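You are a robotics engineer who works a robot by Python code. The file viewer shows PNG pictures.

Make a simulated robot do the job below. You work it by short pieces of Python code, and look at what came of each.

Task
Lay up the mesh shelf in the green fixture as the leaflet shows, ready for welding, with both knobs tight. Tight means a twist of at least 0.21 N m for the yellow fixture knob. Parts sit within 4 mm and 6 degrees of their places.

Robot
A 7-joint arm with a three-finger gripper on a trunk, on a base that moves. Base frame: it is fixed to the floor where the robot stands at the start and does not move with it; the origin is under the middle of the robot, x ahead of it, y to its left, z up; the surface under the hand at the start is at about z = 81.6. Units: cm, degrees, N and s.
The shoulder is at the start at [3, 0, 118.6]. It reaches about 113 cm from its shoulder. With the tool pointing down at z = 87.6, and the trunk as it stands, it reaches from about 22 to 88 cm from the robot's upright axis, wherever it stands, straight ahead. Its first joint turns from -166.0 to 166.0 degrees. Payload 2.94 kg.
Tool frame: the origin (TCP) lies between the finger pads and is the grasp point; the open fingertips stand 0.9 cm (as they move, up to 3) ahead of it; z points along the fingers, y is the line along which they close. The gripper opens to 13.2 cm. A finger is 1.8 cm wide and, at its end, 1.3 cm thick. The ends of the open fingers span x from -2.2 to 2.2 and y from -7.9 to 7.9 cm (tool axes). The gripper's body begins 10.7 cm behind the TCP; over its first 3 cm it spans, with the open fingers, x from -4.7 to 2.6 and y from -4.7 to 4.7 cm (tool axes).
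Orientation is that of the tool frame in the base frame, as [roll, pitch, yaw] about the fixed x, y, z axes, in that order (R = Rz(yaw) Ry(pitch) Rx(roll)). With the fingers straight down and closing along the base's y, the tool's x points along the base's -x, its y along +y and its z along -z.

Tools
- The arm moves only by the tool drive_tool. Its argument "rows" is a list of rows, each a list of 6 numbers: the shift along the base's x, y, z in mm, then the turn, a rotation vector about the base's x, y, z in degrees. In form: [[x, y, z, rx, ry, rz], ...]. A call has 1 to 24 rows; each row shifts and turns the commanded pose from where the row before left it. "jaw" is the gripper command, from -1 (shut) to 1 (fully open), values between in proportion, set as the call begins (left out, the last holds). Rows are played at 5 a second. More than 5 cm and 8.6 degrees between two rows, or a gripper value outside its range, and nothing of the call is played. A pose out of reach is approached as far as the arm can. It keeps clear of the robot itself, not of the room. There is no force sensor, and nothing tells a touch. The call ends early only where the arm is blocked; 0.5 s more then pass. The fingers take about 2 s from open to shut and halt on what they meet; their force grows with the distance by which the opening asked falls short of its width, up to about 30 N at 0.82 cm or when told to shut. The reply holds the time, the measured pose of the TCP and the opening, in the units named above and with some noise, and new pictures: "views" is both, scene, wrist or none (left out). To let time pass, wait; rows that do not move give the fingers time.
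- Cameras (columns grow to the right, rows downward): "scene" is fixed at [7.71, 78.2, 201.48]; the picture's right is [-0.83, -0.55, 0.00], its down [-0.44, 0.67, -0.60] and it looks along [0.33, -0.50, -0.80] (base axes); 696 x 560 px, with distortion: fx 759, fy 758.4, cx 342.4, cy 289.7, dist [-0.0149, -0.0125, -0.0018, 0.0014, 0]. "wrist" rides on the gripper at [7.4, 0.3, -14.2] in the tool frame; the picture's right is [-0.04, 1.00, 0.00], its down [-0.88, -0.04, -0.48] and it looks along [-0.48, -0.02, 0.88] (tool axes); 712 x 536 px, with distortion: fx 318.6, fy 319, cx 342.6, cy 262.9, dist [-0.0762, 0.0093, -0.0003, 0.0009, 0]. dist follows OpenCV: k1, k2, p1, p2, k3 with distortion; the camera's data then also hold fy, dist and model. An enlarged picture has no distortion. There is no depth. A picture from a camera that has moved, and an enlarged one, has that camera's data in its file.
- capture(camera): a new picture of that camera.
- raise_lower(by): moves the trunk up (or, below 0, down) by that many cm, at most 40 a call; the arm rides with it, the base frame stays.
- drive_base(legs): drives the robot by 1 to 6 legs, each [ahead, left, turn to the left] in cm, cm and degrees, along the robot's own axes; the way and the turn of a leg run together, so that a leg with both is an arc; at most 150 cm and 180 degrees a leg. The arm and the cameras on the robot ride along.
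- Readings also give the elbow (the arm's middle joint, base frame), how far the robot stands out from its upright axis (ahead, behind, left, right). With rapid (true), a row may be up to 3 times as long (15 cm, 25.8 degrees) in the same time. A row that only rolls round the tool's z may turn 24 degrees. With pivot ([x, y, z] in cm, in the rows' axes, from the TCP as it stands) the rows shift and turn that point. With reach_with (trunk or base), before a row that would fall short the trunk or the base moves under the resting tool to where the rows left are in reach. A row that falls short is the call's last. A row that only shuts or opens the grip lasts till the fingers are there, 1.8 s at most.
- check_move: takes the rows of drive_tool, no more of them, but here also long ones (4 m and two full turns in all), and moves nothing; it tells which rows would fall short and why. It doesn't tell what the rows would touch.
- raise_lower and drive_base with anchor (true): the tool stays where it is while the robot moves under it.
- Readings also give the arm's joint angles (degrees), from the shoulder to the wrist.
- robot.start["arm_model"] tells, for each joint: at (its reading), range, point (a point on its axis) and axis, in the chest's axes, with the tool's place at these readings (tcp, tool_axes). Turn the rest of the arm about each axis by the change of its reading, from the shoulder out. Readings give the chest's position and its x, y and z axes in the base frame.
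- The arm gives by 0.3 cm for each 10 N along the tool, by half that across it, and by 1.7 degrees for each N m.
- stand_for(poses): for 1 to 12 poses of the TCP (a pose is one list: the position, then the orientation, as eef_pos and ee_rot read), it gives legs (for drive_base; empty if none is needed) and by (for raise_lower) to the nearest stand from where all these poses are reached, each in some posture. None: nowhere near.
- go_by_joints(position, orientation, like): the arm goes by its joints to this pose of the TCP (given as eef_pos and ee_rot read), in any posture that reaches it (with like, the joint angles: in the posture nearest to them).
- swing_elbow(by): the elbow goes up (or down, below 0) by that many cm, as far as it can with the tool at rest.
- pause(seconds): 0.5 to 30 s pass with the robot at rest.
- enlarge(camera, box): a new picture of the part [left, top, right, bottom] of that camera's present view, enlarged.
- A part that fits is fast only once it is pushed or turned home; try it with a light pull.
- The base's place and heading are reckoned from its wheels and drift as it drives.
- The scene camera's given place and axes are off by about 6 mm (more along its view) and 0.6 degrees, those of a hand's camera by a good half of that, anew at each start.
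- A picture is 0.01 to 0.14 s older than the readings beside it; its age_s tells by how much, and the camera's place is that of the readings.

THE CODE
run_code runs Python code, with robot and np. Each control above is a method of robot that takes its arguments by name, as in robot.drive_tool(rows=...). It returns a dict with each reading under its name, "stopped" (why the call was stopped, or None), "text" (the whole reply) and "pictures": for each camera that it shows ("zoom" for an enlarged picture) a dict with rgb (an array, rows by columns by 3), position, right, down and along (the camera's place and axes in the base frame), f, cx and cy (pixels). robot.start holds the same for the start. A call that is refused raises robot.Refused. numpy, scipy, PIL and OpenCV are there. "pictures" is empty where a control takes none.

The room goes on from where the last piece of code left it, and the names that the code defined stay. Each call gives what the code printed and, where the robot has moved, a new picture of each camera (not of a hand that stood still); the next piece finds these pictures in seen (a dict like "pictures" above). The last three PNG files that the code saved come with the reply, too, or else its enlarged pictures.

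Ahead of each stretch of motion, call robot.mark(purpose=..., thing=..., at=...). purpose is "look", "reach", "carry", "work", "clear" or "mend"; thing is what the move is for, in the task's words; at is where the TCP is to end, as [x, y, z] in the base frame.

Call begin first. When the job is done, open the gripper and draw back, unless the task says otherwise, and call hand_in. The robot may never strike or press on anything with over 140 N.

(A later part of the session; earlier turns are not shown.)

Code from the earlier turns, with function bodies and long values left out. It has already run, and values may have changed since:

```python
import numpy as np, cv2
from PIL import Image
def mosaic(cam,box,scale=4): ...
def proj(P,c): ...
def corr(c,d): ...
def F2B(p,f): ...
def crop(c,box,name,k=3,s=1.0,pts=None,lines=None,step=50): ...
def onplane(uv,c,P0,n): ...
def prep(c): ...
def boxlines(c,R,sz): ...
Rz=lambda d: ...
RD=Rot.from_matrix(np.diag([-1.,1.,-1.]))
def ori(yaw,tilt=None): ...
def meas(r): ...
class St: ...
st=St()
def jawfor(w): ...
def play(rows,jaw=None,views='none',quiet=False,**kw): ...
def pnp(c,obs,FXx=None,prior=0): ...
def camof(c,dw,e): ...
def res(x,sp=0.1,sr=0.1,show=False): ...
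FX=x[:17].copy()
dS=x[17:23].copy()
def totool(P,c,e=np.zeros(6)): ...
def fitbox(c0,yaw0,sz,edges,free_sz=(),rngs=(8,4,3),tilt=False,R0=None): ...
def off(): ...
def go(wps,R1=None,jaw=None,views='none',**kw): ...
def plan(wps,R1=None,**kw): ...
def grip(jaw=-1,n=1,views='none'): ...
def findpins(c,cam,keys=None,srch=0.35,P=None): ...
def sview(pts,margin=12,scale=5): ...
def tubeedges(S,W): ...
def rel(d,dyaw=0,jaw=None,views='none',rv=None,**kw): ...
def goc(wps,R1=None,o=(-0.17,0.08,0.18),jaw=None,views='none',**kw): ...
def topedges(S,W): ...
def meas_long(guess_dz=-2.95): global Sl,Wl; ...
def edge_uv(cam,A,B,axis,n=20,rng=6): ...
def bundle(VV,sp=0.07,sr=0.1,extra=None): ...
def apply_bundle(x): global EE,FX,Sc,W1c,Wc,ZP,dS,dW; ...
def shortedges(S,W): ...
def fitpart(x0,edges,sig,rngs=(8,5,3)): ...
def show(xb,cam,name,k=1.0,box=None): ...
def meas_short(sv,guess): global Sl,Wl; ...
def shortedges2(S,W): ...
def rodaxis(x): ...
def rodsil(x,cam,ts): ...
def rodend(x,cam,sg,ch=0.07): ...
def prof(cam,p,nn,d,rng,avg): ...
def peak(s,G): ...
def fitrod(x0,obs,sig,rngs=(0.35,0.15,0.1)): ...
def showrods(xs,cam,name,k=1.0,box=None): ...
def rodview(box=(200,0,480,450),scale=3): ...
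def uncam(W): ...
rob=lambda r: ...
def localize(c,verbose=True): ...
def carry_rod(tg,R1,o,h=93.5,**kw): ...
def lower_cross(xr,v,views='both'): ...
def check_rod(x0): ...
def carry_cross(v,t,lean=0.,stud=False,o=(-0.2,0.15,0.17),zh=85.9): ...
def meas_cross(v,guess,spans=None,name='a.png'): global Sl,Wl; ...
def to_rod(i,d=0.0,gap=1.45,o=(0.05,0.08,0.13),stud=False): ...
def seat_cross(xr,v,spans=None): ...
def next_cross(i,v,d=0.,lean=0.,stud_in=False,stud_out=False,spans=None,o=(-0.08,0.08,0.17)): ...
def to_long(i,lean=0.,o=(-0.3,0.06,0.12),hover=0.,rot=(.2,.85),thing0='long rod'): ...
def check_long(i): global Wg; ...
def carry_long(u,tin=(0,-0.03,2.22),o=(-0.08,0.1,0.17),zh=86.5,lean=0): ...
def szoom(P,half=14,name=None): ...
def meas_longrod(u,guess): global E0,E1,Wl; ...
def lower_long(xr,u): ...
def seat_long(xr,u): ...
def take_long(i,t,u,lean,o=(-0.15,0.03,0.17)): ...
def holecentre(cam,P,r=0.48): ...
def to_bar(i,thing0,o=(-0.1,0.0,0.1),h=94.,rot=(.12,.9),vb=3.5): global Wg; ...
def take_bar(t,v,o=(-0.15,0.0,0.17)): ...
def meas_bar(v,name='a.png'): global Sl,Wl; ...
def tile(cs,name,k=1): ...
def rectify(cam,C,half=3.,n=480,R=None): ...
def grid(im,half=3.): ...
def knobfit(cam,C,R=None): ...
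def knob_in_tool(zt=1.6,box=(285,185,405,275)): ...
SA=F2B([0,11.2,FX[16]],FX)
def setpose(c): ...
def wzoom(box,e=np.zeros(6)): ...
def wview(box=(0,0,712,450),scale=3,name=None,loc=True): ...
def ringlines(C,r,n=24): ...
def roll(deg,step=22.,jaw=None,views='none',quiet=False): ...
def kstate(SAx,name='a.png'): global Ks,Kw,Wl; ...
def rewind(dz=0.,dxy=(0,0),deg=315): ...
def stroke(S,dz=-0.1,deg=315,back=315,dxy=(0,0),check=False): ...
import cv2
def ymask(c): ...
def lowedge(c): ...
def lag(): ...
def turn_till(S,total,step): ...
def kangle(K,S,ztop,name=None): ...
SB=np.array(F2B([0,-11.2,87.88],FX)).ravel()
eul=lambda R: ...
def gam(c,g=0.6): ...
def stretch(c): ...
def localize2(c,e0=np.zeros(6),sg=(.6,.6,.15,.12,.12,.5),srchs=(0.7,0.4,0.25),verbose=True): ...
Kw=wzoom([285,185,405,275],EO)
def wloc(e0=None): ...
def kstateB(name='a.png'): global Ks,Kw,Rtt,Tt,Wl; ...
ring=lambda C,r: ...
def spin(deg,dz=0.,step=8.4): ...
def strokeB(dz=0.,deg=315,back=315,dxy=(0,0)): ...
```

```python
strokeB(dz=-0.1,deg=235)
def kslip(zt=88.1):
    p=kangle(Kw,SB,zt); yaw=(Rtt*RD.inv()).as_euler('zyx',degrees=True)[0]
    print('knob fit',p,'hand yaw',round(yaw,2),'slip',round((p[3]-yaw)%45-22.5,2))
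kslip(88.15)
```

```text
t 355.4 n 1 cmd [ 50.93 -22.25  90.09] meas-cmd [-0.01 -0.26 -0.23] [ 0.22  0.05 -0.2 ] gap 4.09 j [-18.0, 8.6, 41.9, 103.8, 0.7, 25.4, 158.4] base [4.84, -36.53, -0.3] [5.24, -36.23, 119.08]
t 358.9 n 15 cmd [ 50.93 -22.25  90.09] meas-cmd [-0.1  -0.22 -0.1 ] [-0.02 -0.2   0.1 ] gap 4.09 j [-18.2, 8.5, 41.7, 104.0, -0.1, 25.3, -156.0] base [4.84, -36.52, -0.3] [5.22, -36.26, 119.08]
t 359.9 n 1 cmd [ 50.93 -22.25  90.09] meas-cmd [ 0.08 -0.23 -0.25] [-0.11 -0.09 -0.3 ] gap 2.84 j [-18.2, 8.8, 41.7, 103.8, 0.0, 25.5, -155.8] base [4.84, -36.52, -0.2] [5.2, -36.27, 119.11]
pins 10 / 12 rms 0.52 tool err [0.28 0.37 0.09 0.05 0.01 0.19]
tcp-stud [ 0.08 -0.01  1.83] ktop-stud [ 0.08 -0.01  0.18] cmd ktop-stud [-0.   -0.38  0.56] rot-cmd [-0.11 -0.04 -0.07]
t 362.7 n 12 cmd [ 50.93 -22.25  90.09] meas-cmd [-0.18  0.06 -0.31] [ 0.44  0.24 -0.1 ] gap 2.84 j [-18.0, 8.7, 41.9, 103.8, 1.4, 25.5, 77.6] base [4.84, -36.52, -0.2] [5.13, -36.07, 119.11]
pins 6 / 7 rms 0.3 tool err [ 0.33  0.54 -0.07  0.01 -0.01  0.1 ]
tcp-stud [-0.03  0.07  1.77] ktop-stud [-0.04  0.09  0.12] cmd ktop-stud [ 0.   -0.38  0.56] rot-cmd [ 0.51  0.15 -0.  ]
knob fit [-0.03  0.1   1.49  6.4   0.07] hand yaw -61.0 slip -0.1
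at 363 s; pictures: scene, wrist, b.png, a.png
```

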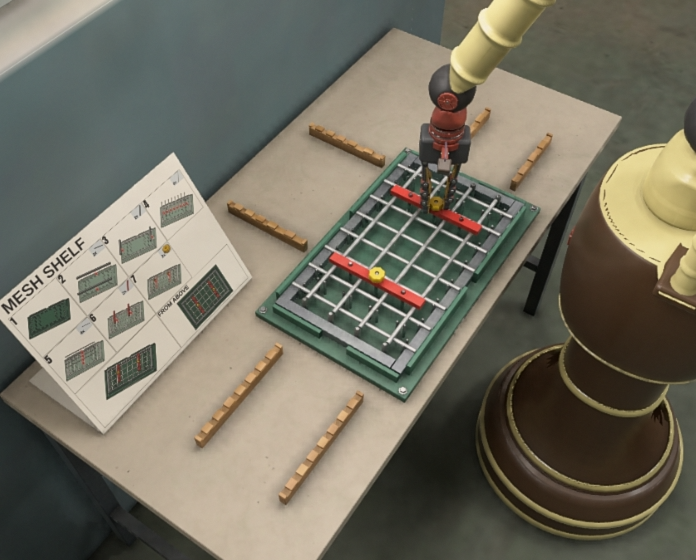

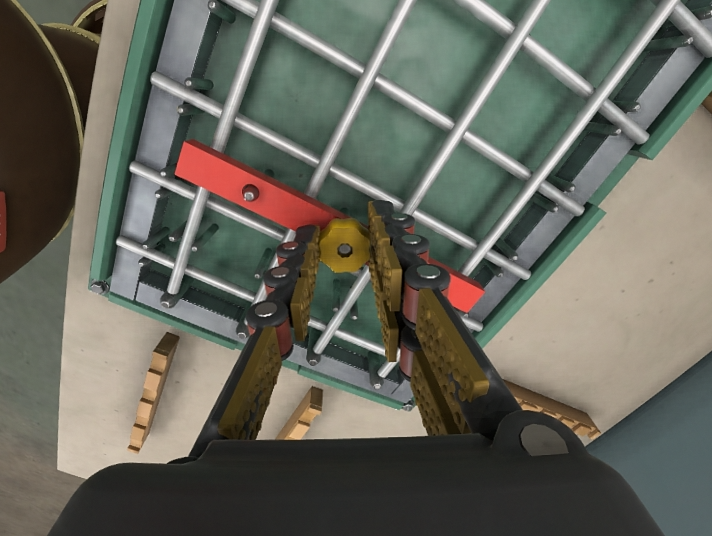

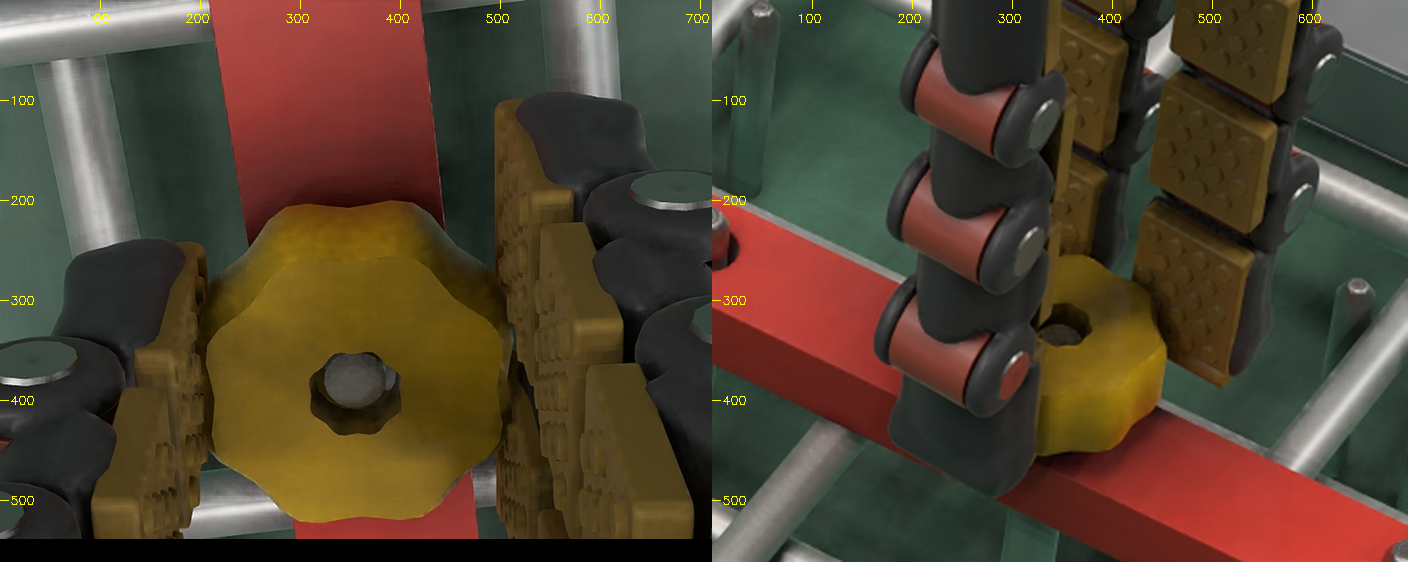

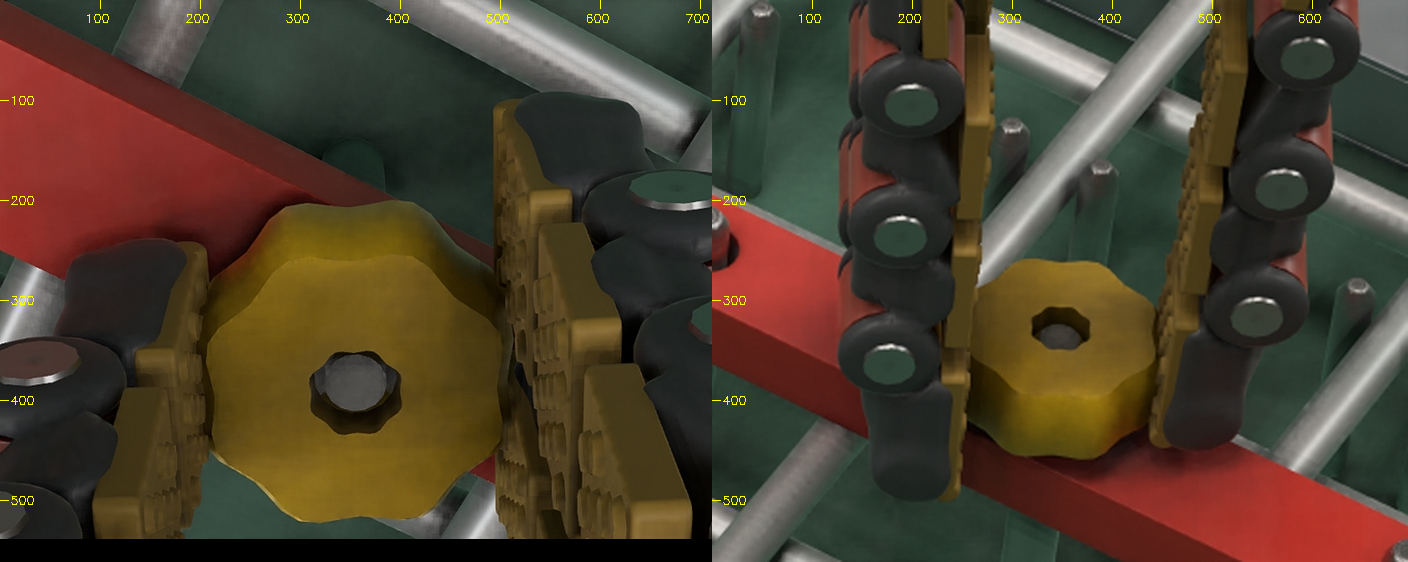

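```python
roll(40); kstateB(); kslip(88.1)
```

```text
t 363.7 n 3 cmd [ 50.93 -22.25  90.09] meas-cmd [-0.04  0.03 -0.33] [ 0.49 -0.09  0.5 ] gap 2.84 j [-17.9, 8.6, 42.0, 103.9, 1.5, 25.2, 116.9] base [4.84, -36.52, -0.3] [5.31, -36.09, 119.18]
few pins ['f5', 'r3']
tcp-stud [-0.12  0.07  1.78] ktop-stud [-0.11  0.09  0.13] cmd ktop-stud [ 0.   -0.38  0.56] rot-cmd [ 0.59 -0.08  0.53]
knob fit [-0.1   0.08  1.5  11.89  0.07] hand yaw -100.47 slip -0.14
at 364 s; pictures: scene, wrist, a.png
```

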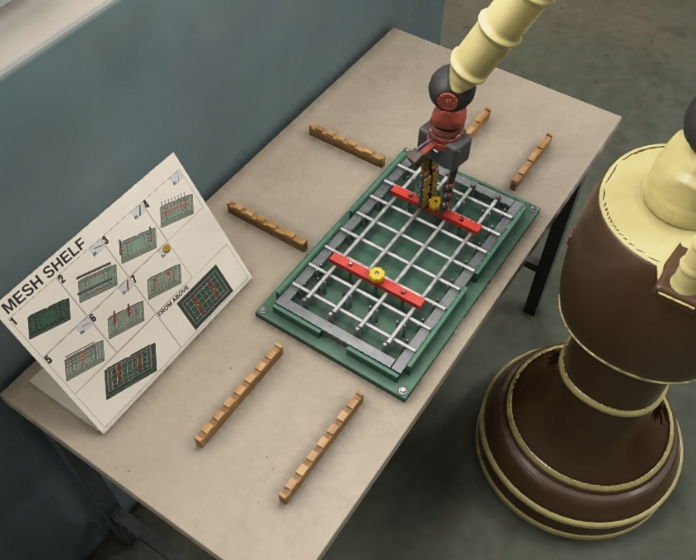

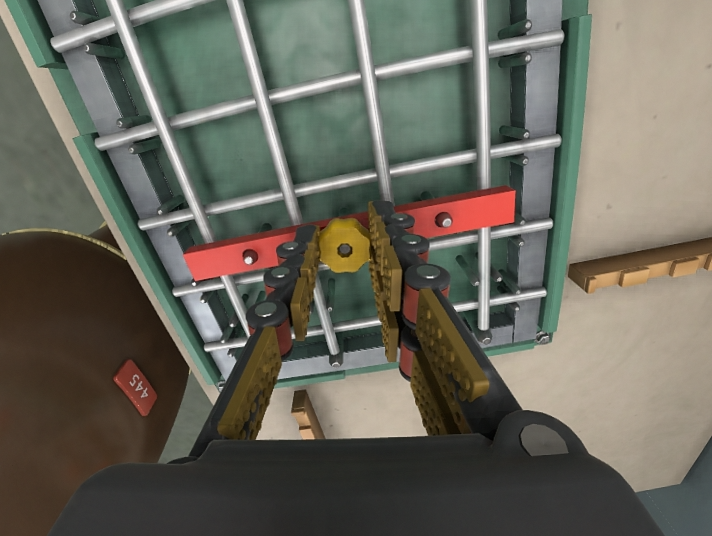

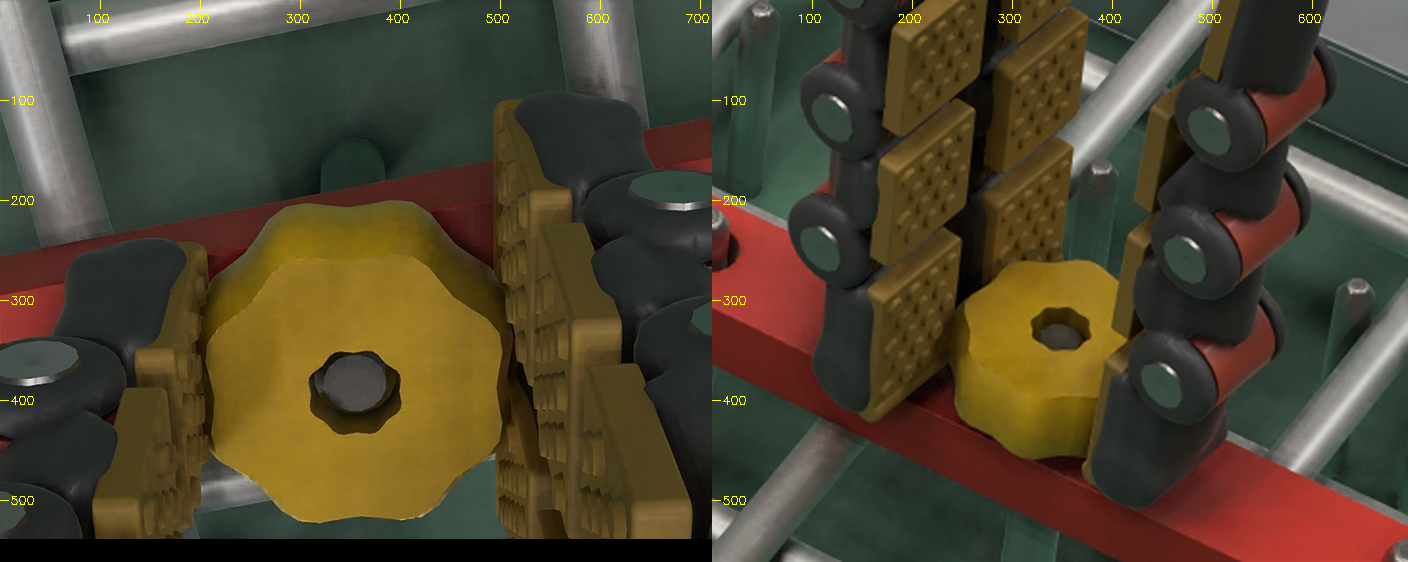

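```python
roll(38); kstateB(); kslip(88.1)
```

```text
t 364.8 n 3 cmd [ 50.93 -22.25  90.09] meas-cmd [ 0.02 -0.06 -0.43] [ 0.49 -0.1   0.8 ] gap 2.84 j [-18.0, 8.6, 41.9, 104.0, 1.3, 25.1, 154.9] base [4.84, -36.53, -0.3] [5.31, -36.27, 119.06]
pins 9 / 9 rms 0.34 tool err [ 0.45  0.41  0.06 -0.01 -0.01  0.24]
tcp-stud [0.07 0.04 1.73] ktop-stud [0.07 0.05 0.08] cmd ktop-stud [ 0.   -0.38  0.56] rot-cmd [ 0.44 -0.12  0.93]
knob fit [ 0.01  0.    1.4  19.48  0.06] hand yaw -138.07 slip 0.05
at 365 s; pictures: scene, wrist, a.png
```

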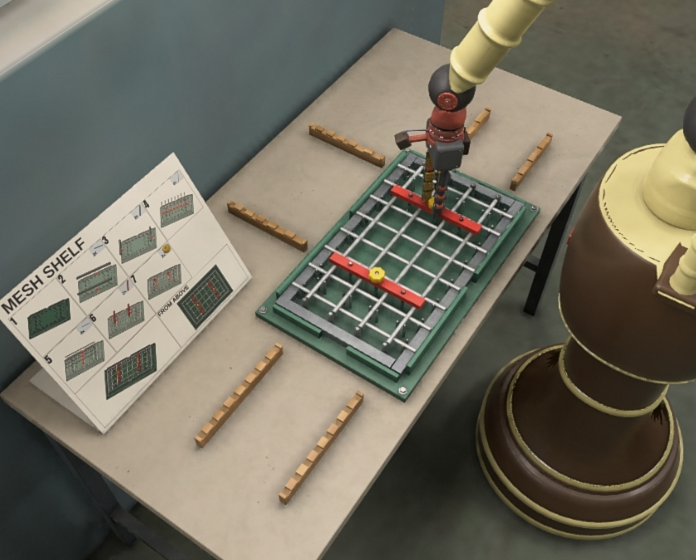

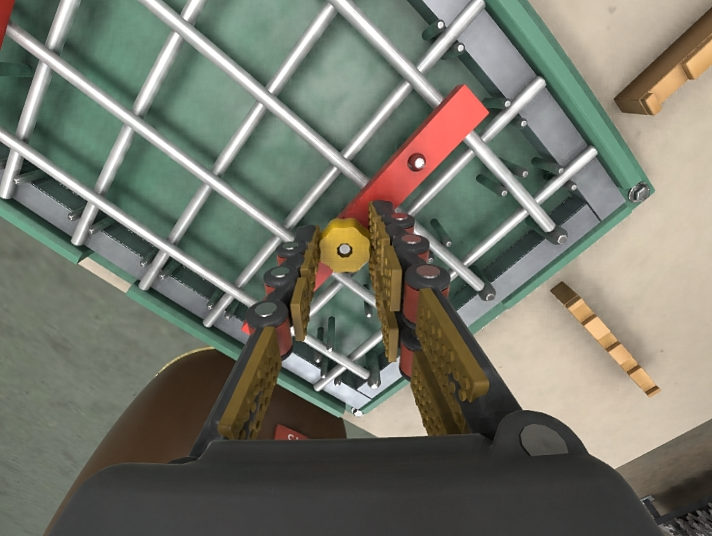

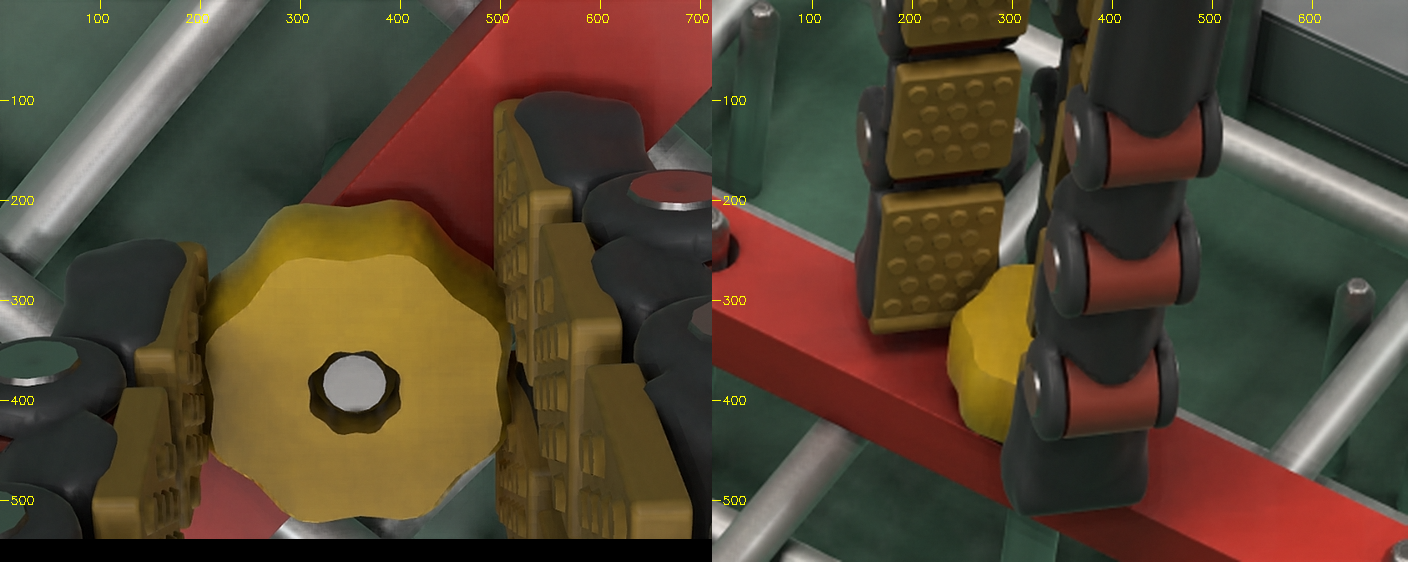

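```python
print([l for l in st.last['text'].split('\n') if 'allow' in l])
roll(14,step=24); kstateB(); kslip(88.1)
```

```text
["joints allow a turn about the tool's z of: [10.0, -330.0]"]
t 365.4 n 1 cmd [ 50.93 -22.25  90.09] meas-cmd [ 0.05 -0.09 -0.43] [ 0.36 -0.04  0.8 ] gap 2.88 j [-18.1, 8.6, 41.8, 104.0, 0.7, 25.0, 169.5] base [4.84, -36.53, -0.3] [5.26, -36.31, 119.11]
pins 9 / 9 rms 0.34 tool err [ 0.35  0.43  0.06 -0.   -0.01  0.21]
tcp-stud [0.08 0.02 1.74] ktop-stud [0.09 0.03 0.09] cmd ktop-stud [ 0.   -0.38  0.56] rot-cmd [ 0.44 -0.26  0.89]
knob fit [-0.11 -0.08  1.48  4.7   0.04] hand yaw -152.11 slip -0.69
at 365 s; pictures: scene, wrist, a.png
```

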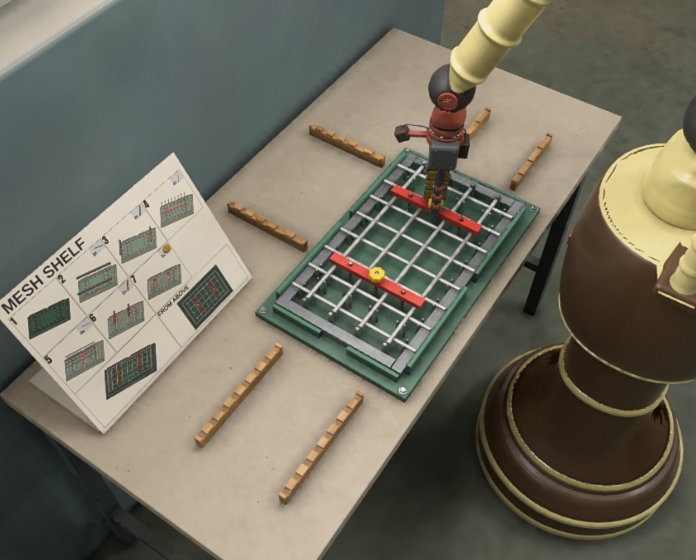

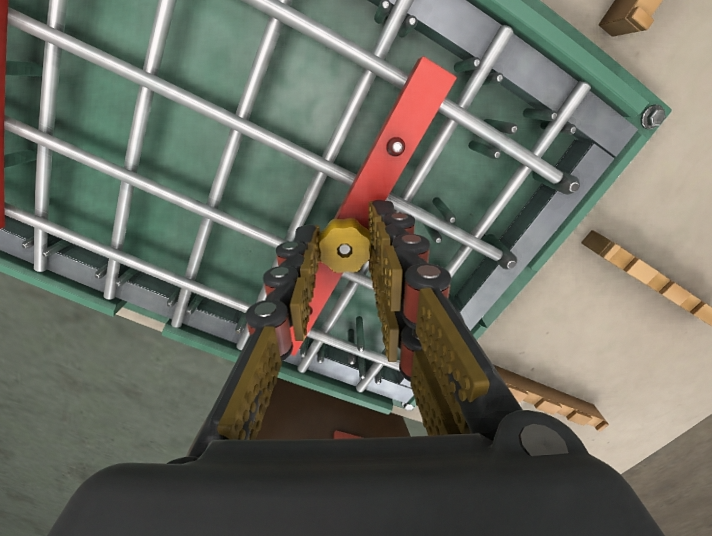

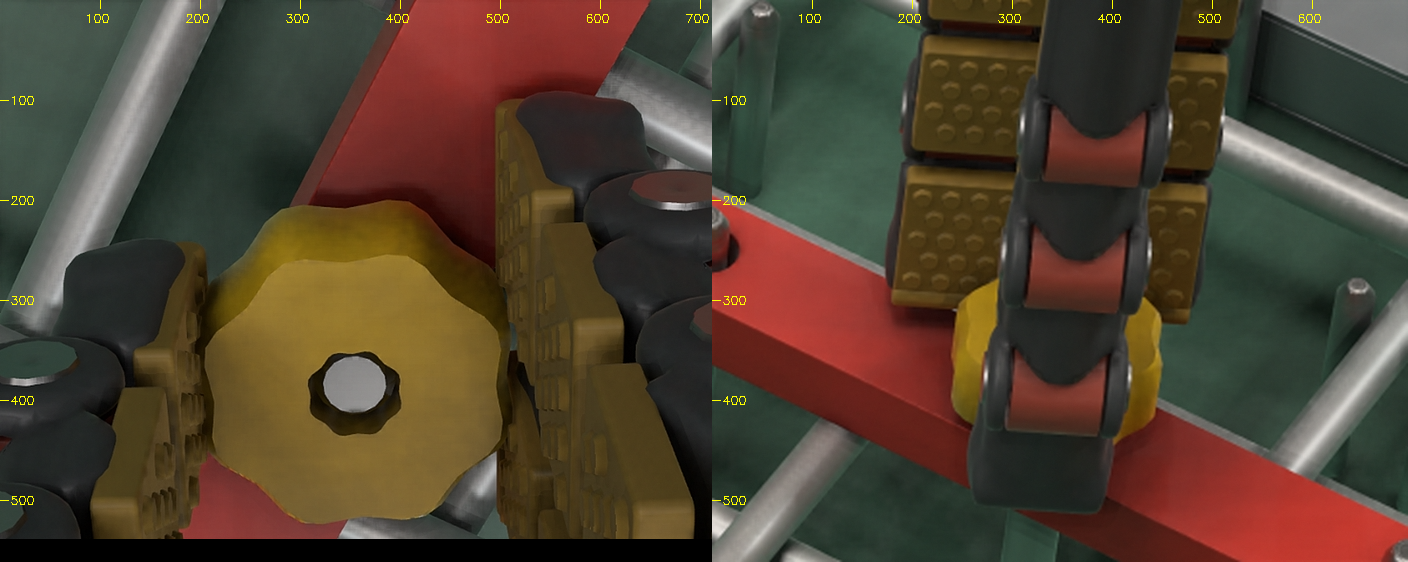

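```python
rewind(dz=0.0,deg=44)
kstateB('b.png'); kslip(88.1)
grip(-1)
if st.last['finger_gap']>3.2: grip(-1)
roll(16); kstateB(); kslip(88.1)
```

```text
t 366.3 n 1 cmd [ 50.93 -22.25  90.09] meas-cmd [ 0.05 -0.2  -0.24] [-0.05  0.31 -0.  ] gap 4.11 j [-18.2, 8.9, 41.6, 103.8, 0.2, 25.8, 170.8] base [4.84, -36.53, -0.3] [5.24, -36.2, 119.23]
t 367.5 n 3 cmd [ 50.93 -22.25  90.09] meas-cmd [-0.04 -0.1  -0.21] [-0.22 -0.03  0.2 ] gap 4.11 j [-18.3, 8.7, 41.7, 103.9, 0.0, 25.5, 127.0] base [4.84, -36.52, -0.3] [5.23, -36.2, 119.23]
few pins ['r2', 'r3']
tcp-stud [-0.18 -0.12  2.  ] ktop-stud [-0.18 -0.12  0.35] cmd ktop-stud [ 0.   -0.38  0.56] rot-cmd [-0.05 -0.05  0.13]
knob fit [-0.24 -0.1   1.41 51.57  0.06] hand yaw -108.87 slip 2.95
t 368.7 n 1 cmd [ 50.93 -22.25  90.09] meas-cmd [-0.21 -0.05 -0.25] [-0.06  0.13  0.3 ] gap 2.93 j [-18.3, 8.8, 41.7, 103.8, 0.1, 25.7, 126.8] base [4.84, -36.52, -0.3] [5.19, -36.17, 119.23]
t 369.6 n 2 cmd [ 50.93 -22.25  90.09] meas-cmd [-0.18 -0.04 -0.31] [0.25 0.19 0.6 ] gap 2.93 j [-18.0, 8.7, 41.8, 104.0, 1.0, 25.4, 141.4] base [4.84, -36.52, -0.3] [5.26, -36.3, 119.16]
pins 8 / 8 rms 0.53 tool err [ 0.33  0.41  0.05 -0.01 -0.01  0.12]
tcp-stud [-0.15 -0.11  1.78] ktop-stud [-0.15 -0.11  0.13] cmd ktop-stud [ 0.   -0.38  0.56] rot-cmd [0.36 0.12 0.72]
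knob fit [ 0.01 -0.01  1.4   6.53  0.06] hand yaw -124.28 slip 18.31
at 370 s; pictures: scene, wrist, b.png, a.png
```

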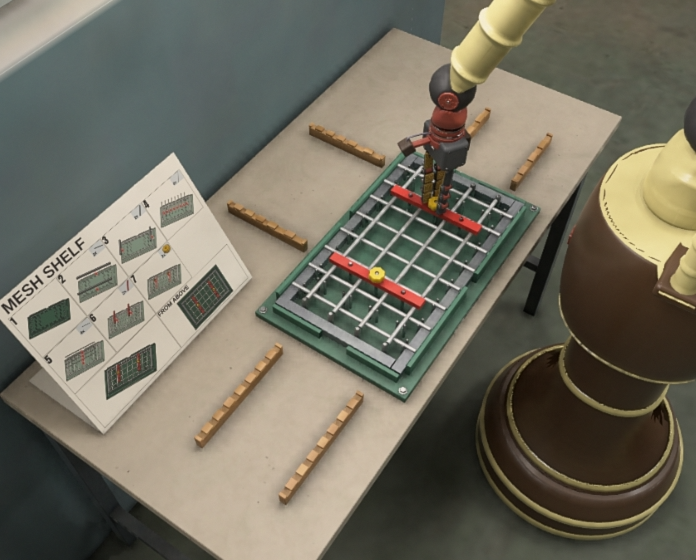

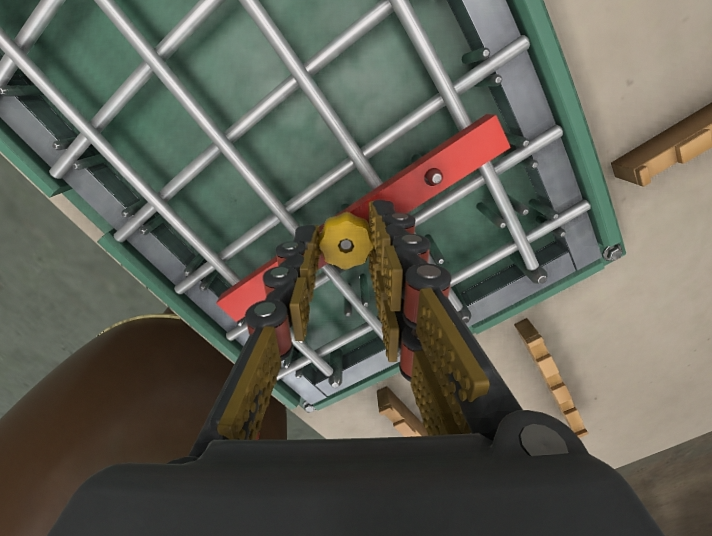

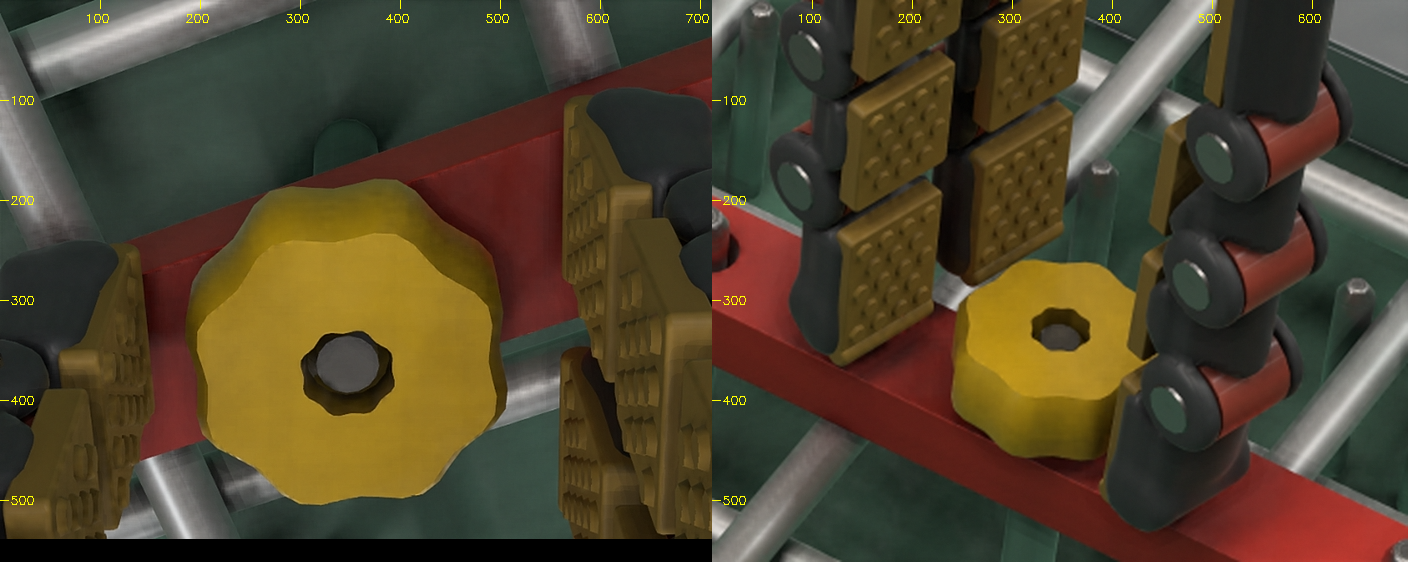

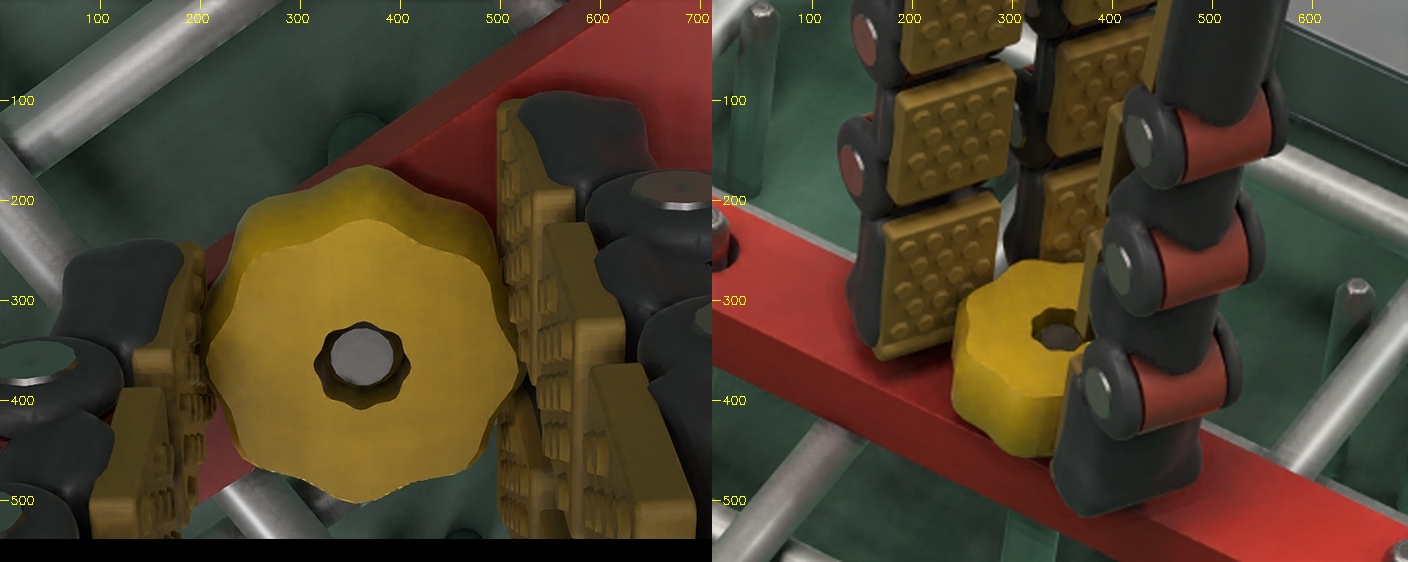

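```python
robot.mark(purpose='clear',thing='yellow knob on the right stud',at=[48.0,-30.0,110.0])
grip(jawfor(5.0)); assert st.last['finger_gap']>4.0
rows=plan([st.p+[0,0,9],np.array([48,-30.,110.])],None,v=22,acc=35,blend=5)
play(rows[:3]); play(rows[3:],jaw=1) if False else None
```

```text
t 370.7 n 1 cmd [ 50.93 -22.25  90.09] meas-cmd [-0.01 -0.16 -0.27] [0.2  0.11 0.  ] gap 5.0 j [-18.0, 8.7, 41.7, 103.8, 0.8, 25.6, 142.0] base [4.84, -36.53, -0.3] [5.21, -36.21, 119.14]
t 371.7 n 3 cmd [ 50.92 -22.29  95.35] meas-cmd [-0.1  -0.23 -0.41] [0.2  0.11 0.  ] gap 5.0 j [-17.9, 4.0, 38.6, 105.8, 0.7, 31.4, 142.1] base [4.84, -36.52, -0.3] [5.26, -36.28, 119.11]
at 372 s; pictures: scene, wrist
```

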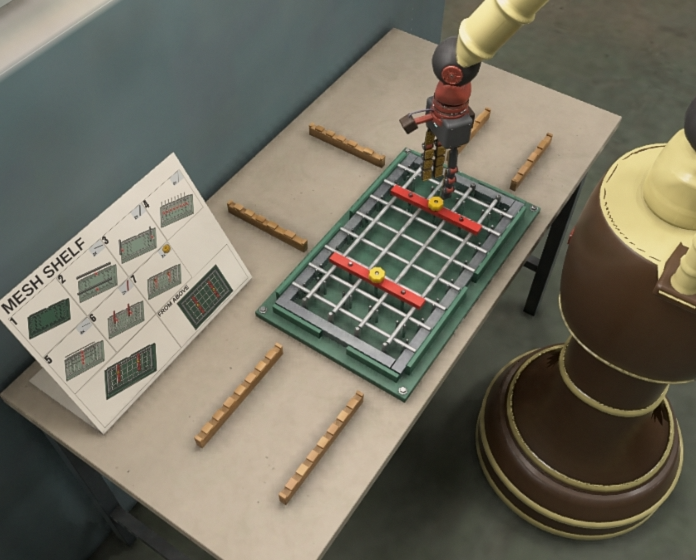

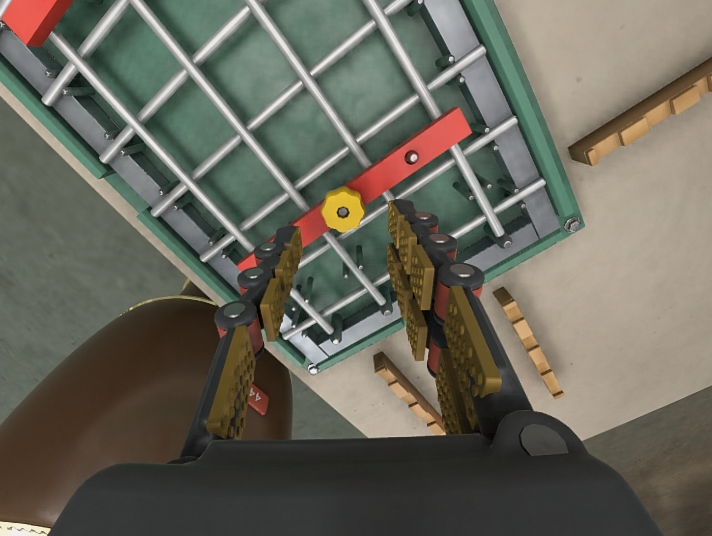

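```python
play(plan([st.p+[0,0,5],np.array([48,-32.,112.])],None,v=22,acc=35,blend=4),jaw=1)
c4=F2B(np.array([[-19,-28,82],[19,-28,82],[19,28,82],[-19,28,82],[-19,-28,89],[19,-28,89]]),FX)
Sf=sview(c4,scale=4)
def top(cam,z,n=20):
    u=np.linspace(-19,19,38*n); v=np.linspace(28,-28,56*n); V,U=np.meshgrid(v,-u)
    P=F2B(np.stack([U,V,0*U+z],-1).reshape(-1,3),FX); uv=proj(P,cam).reshape(len(u),len(v),2).astype(np.float32)
    im=cv2.remap(cam['rgb'],uv[...,0],uv[...,1],cv2.INTER_CUBIC).copy()
    return im,lambda a,b:(int(round((28-b)*n*16)),int(round((19-a)*n*16)))
im,px=top(Sf,83.9)
for i in range(8):
    v=(i-3.5)*5.6; cv2.line(im,px(-14,v),px(14,v),(255,0,255),1,cv2.LINE_AA,4)
for i in range(4):
    u=(i-1.5)*5.99; cv2.line(im,px(u,-23),px(u,23),(0,255,255),1,cv2.LINE_AA,4)
Image.fromarray(im).save('a.png')
crop(Sf,[0,0,5000,5000],'b.png',k=1,step=200)
L=corr(mosaic('scene',[0,145,260,440],4),dS); crop(L,[0,0,5000,5000],'c.png',k=1,step=200);
```

```text
t 373.7 n 8 cmd [ 48. -32. 112.] meas-cmd [-0.12  0.06 -0.19] [ 0.02 -0.14  0.2 ] gap 13.18 j [-6.4, -12.9, 28.6, 112.9, 0.1, 51.1, 131.1] base [4.84, -36.52, -0.3] [5.17, -36.41, 119.05]
at 374 s; pictures: scene, wrist, a.png, b.png, c.png
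```

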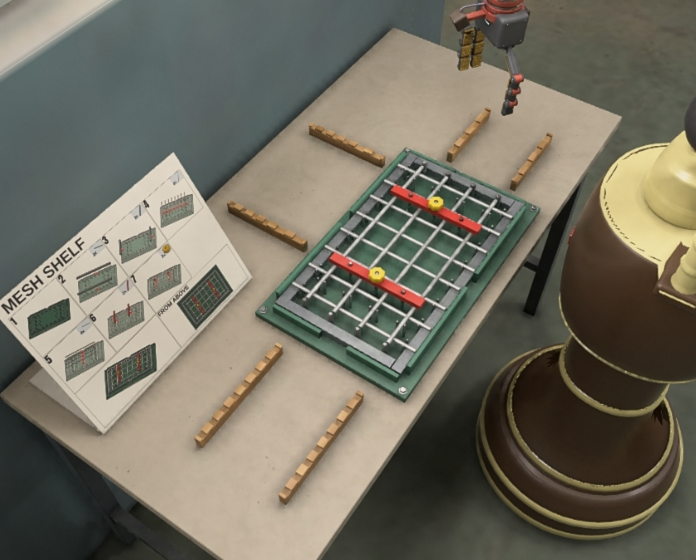

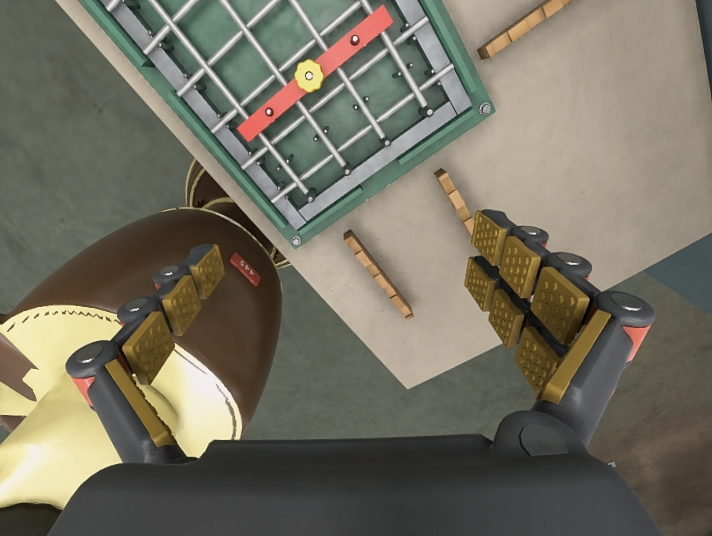

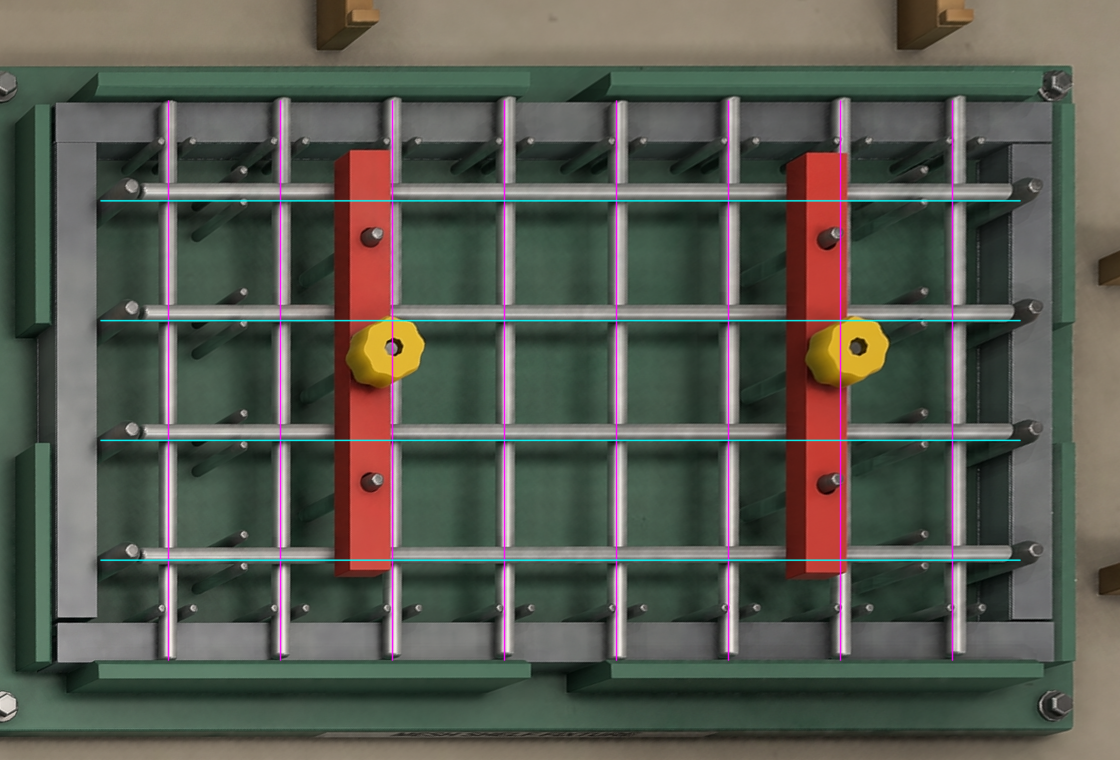

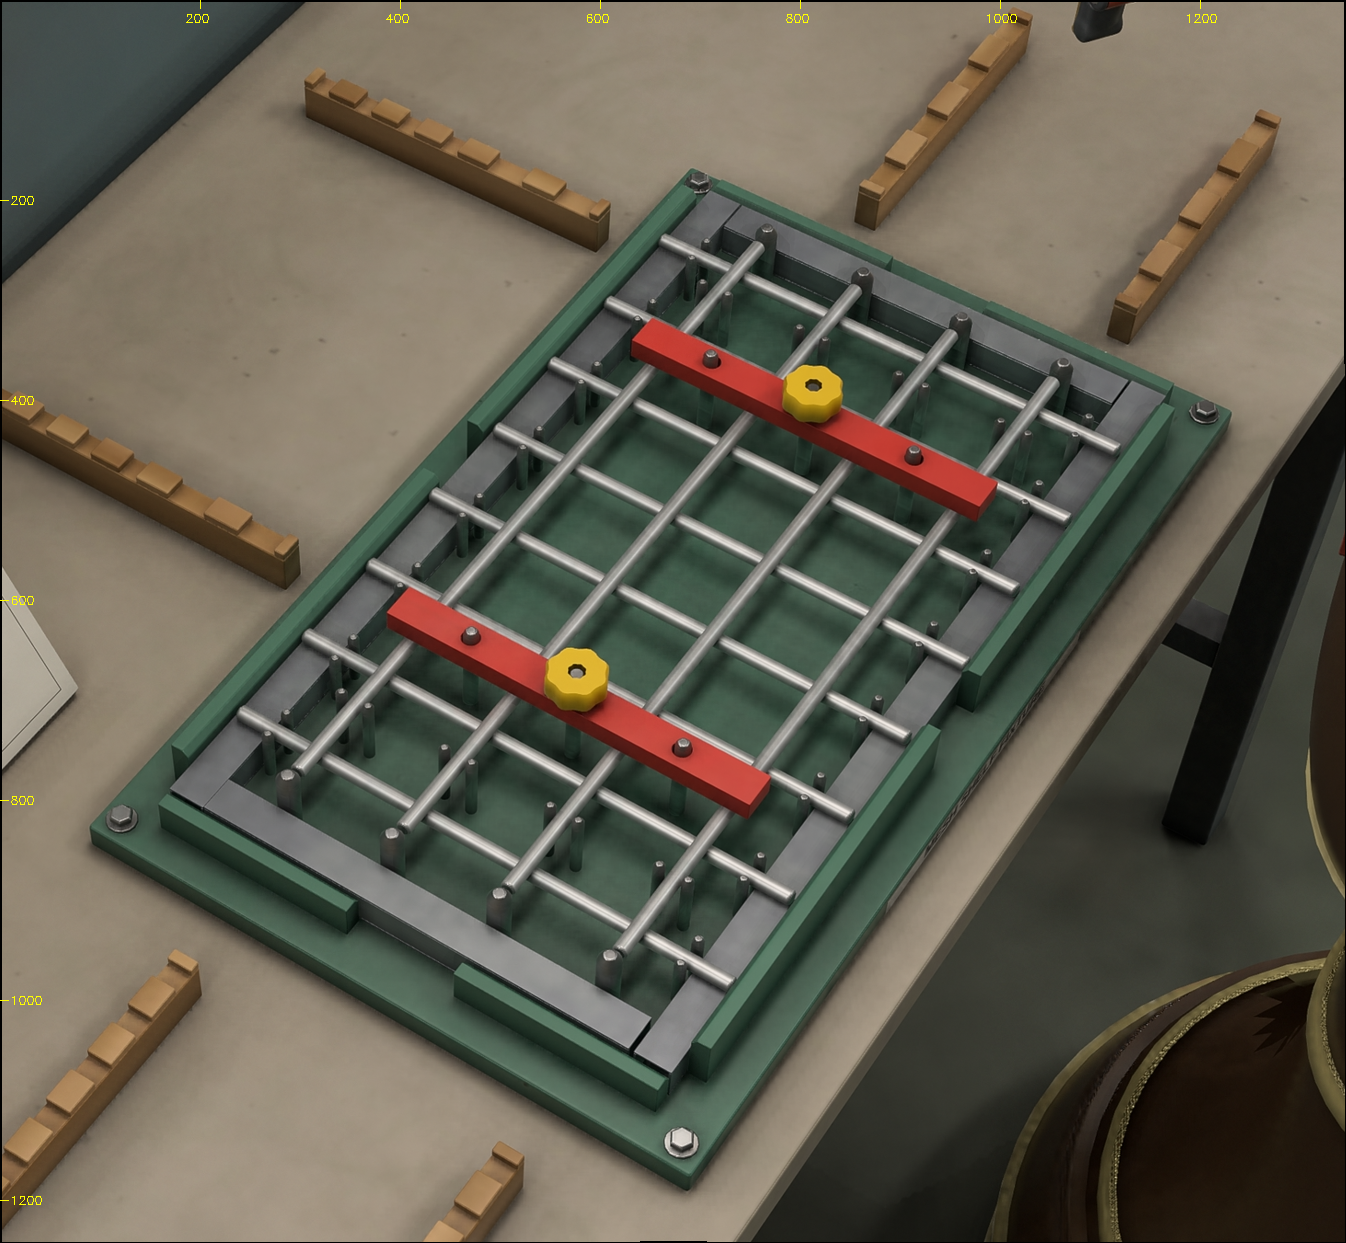

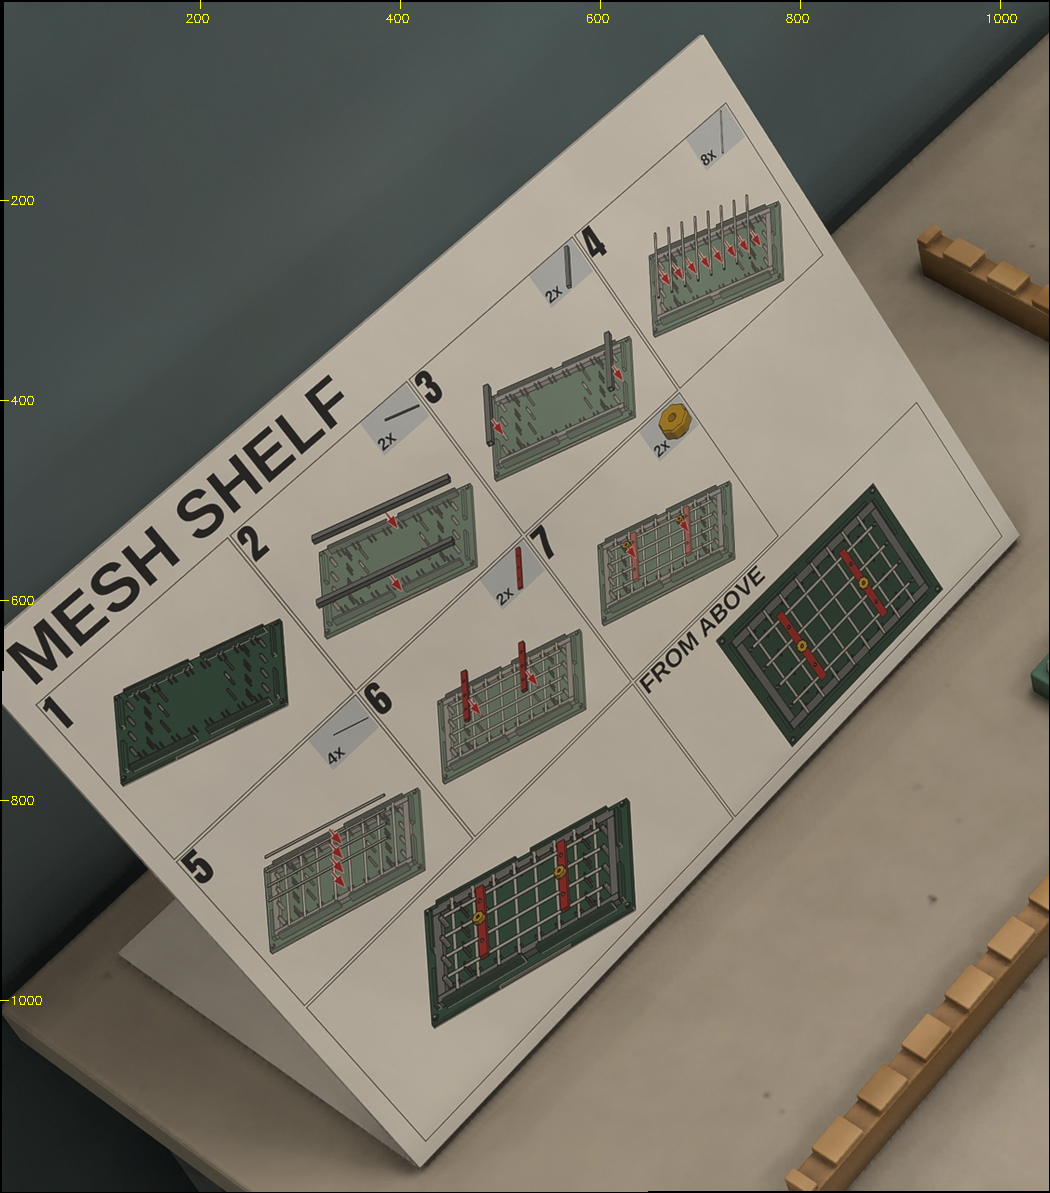

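```python
for S,zt_ in((SA,88.08),(SB,88.1)):
    print(kangle(szoom(S,10),S,zt_))
ims=[]
im,px=top(Sf,84.05)
for i in range(8):
    v=(i-3.5)*5.6; cv2.line(im,px(-14,v),px(14,v),(255,0,255),1,cv2.LINE_AA,4)
Image.fromarray(im).save('a.png')
im,px=top(Sf,84.8)
for i in range(4):
    u=(i-1.5)*5.99; cv2.line(im,px(u,-23),px(u,23),(0,255,255),1,cv2.LINE_AA,4)
Image.fromarray(im).save('b.png')
```

```text
[-0.07  0.06  1.51  5.22  0.07]
[-0.   -0.04  1.4   6.44  0.06]
at 374 s; pictures: a.png, b.png
```

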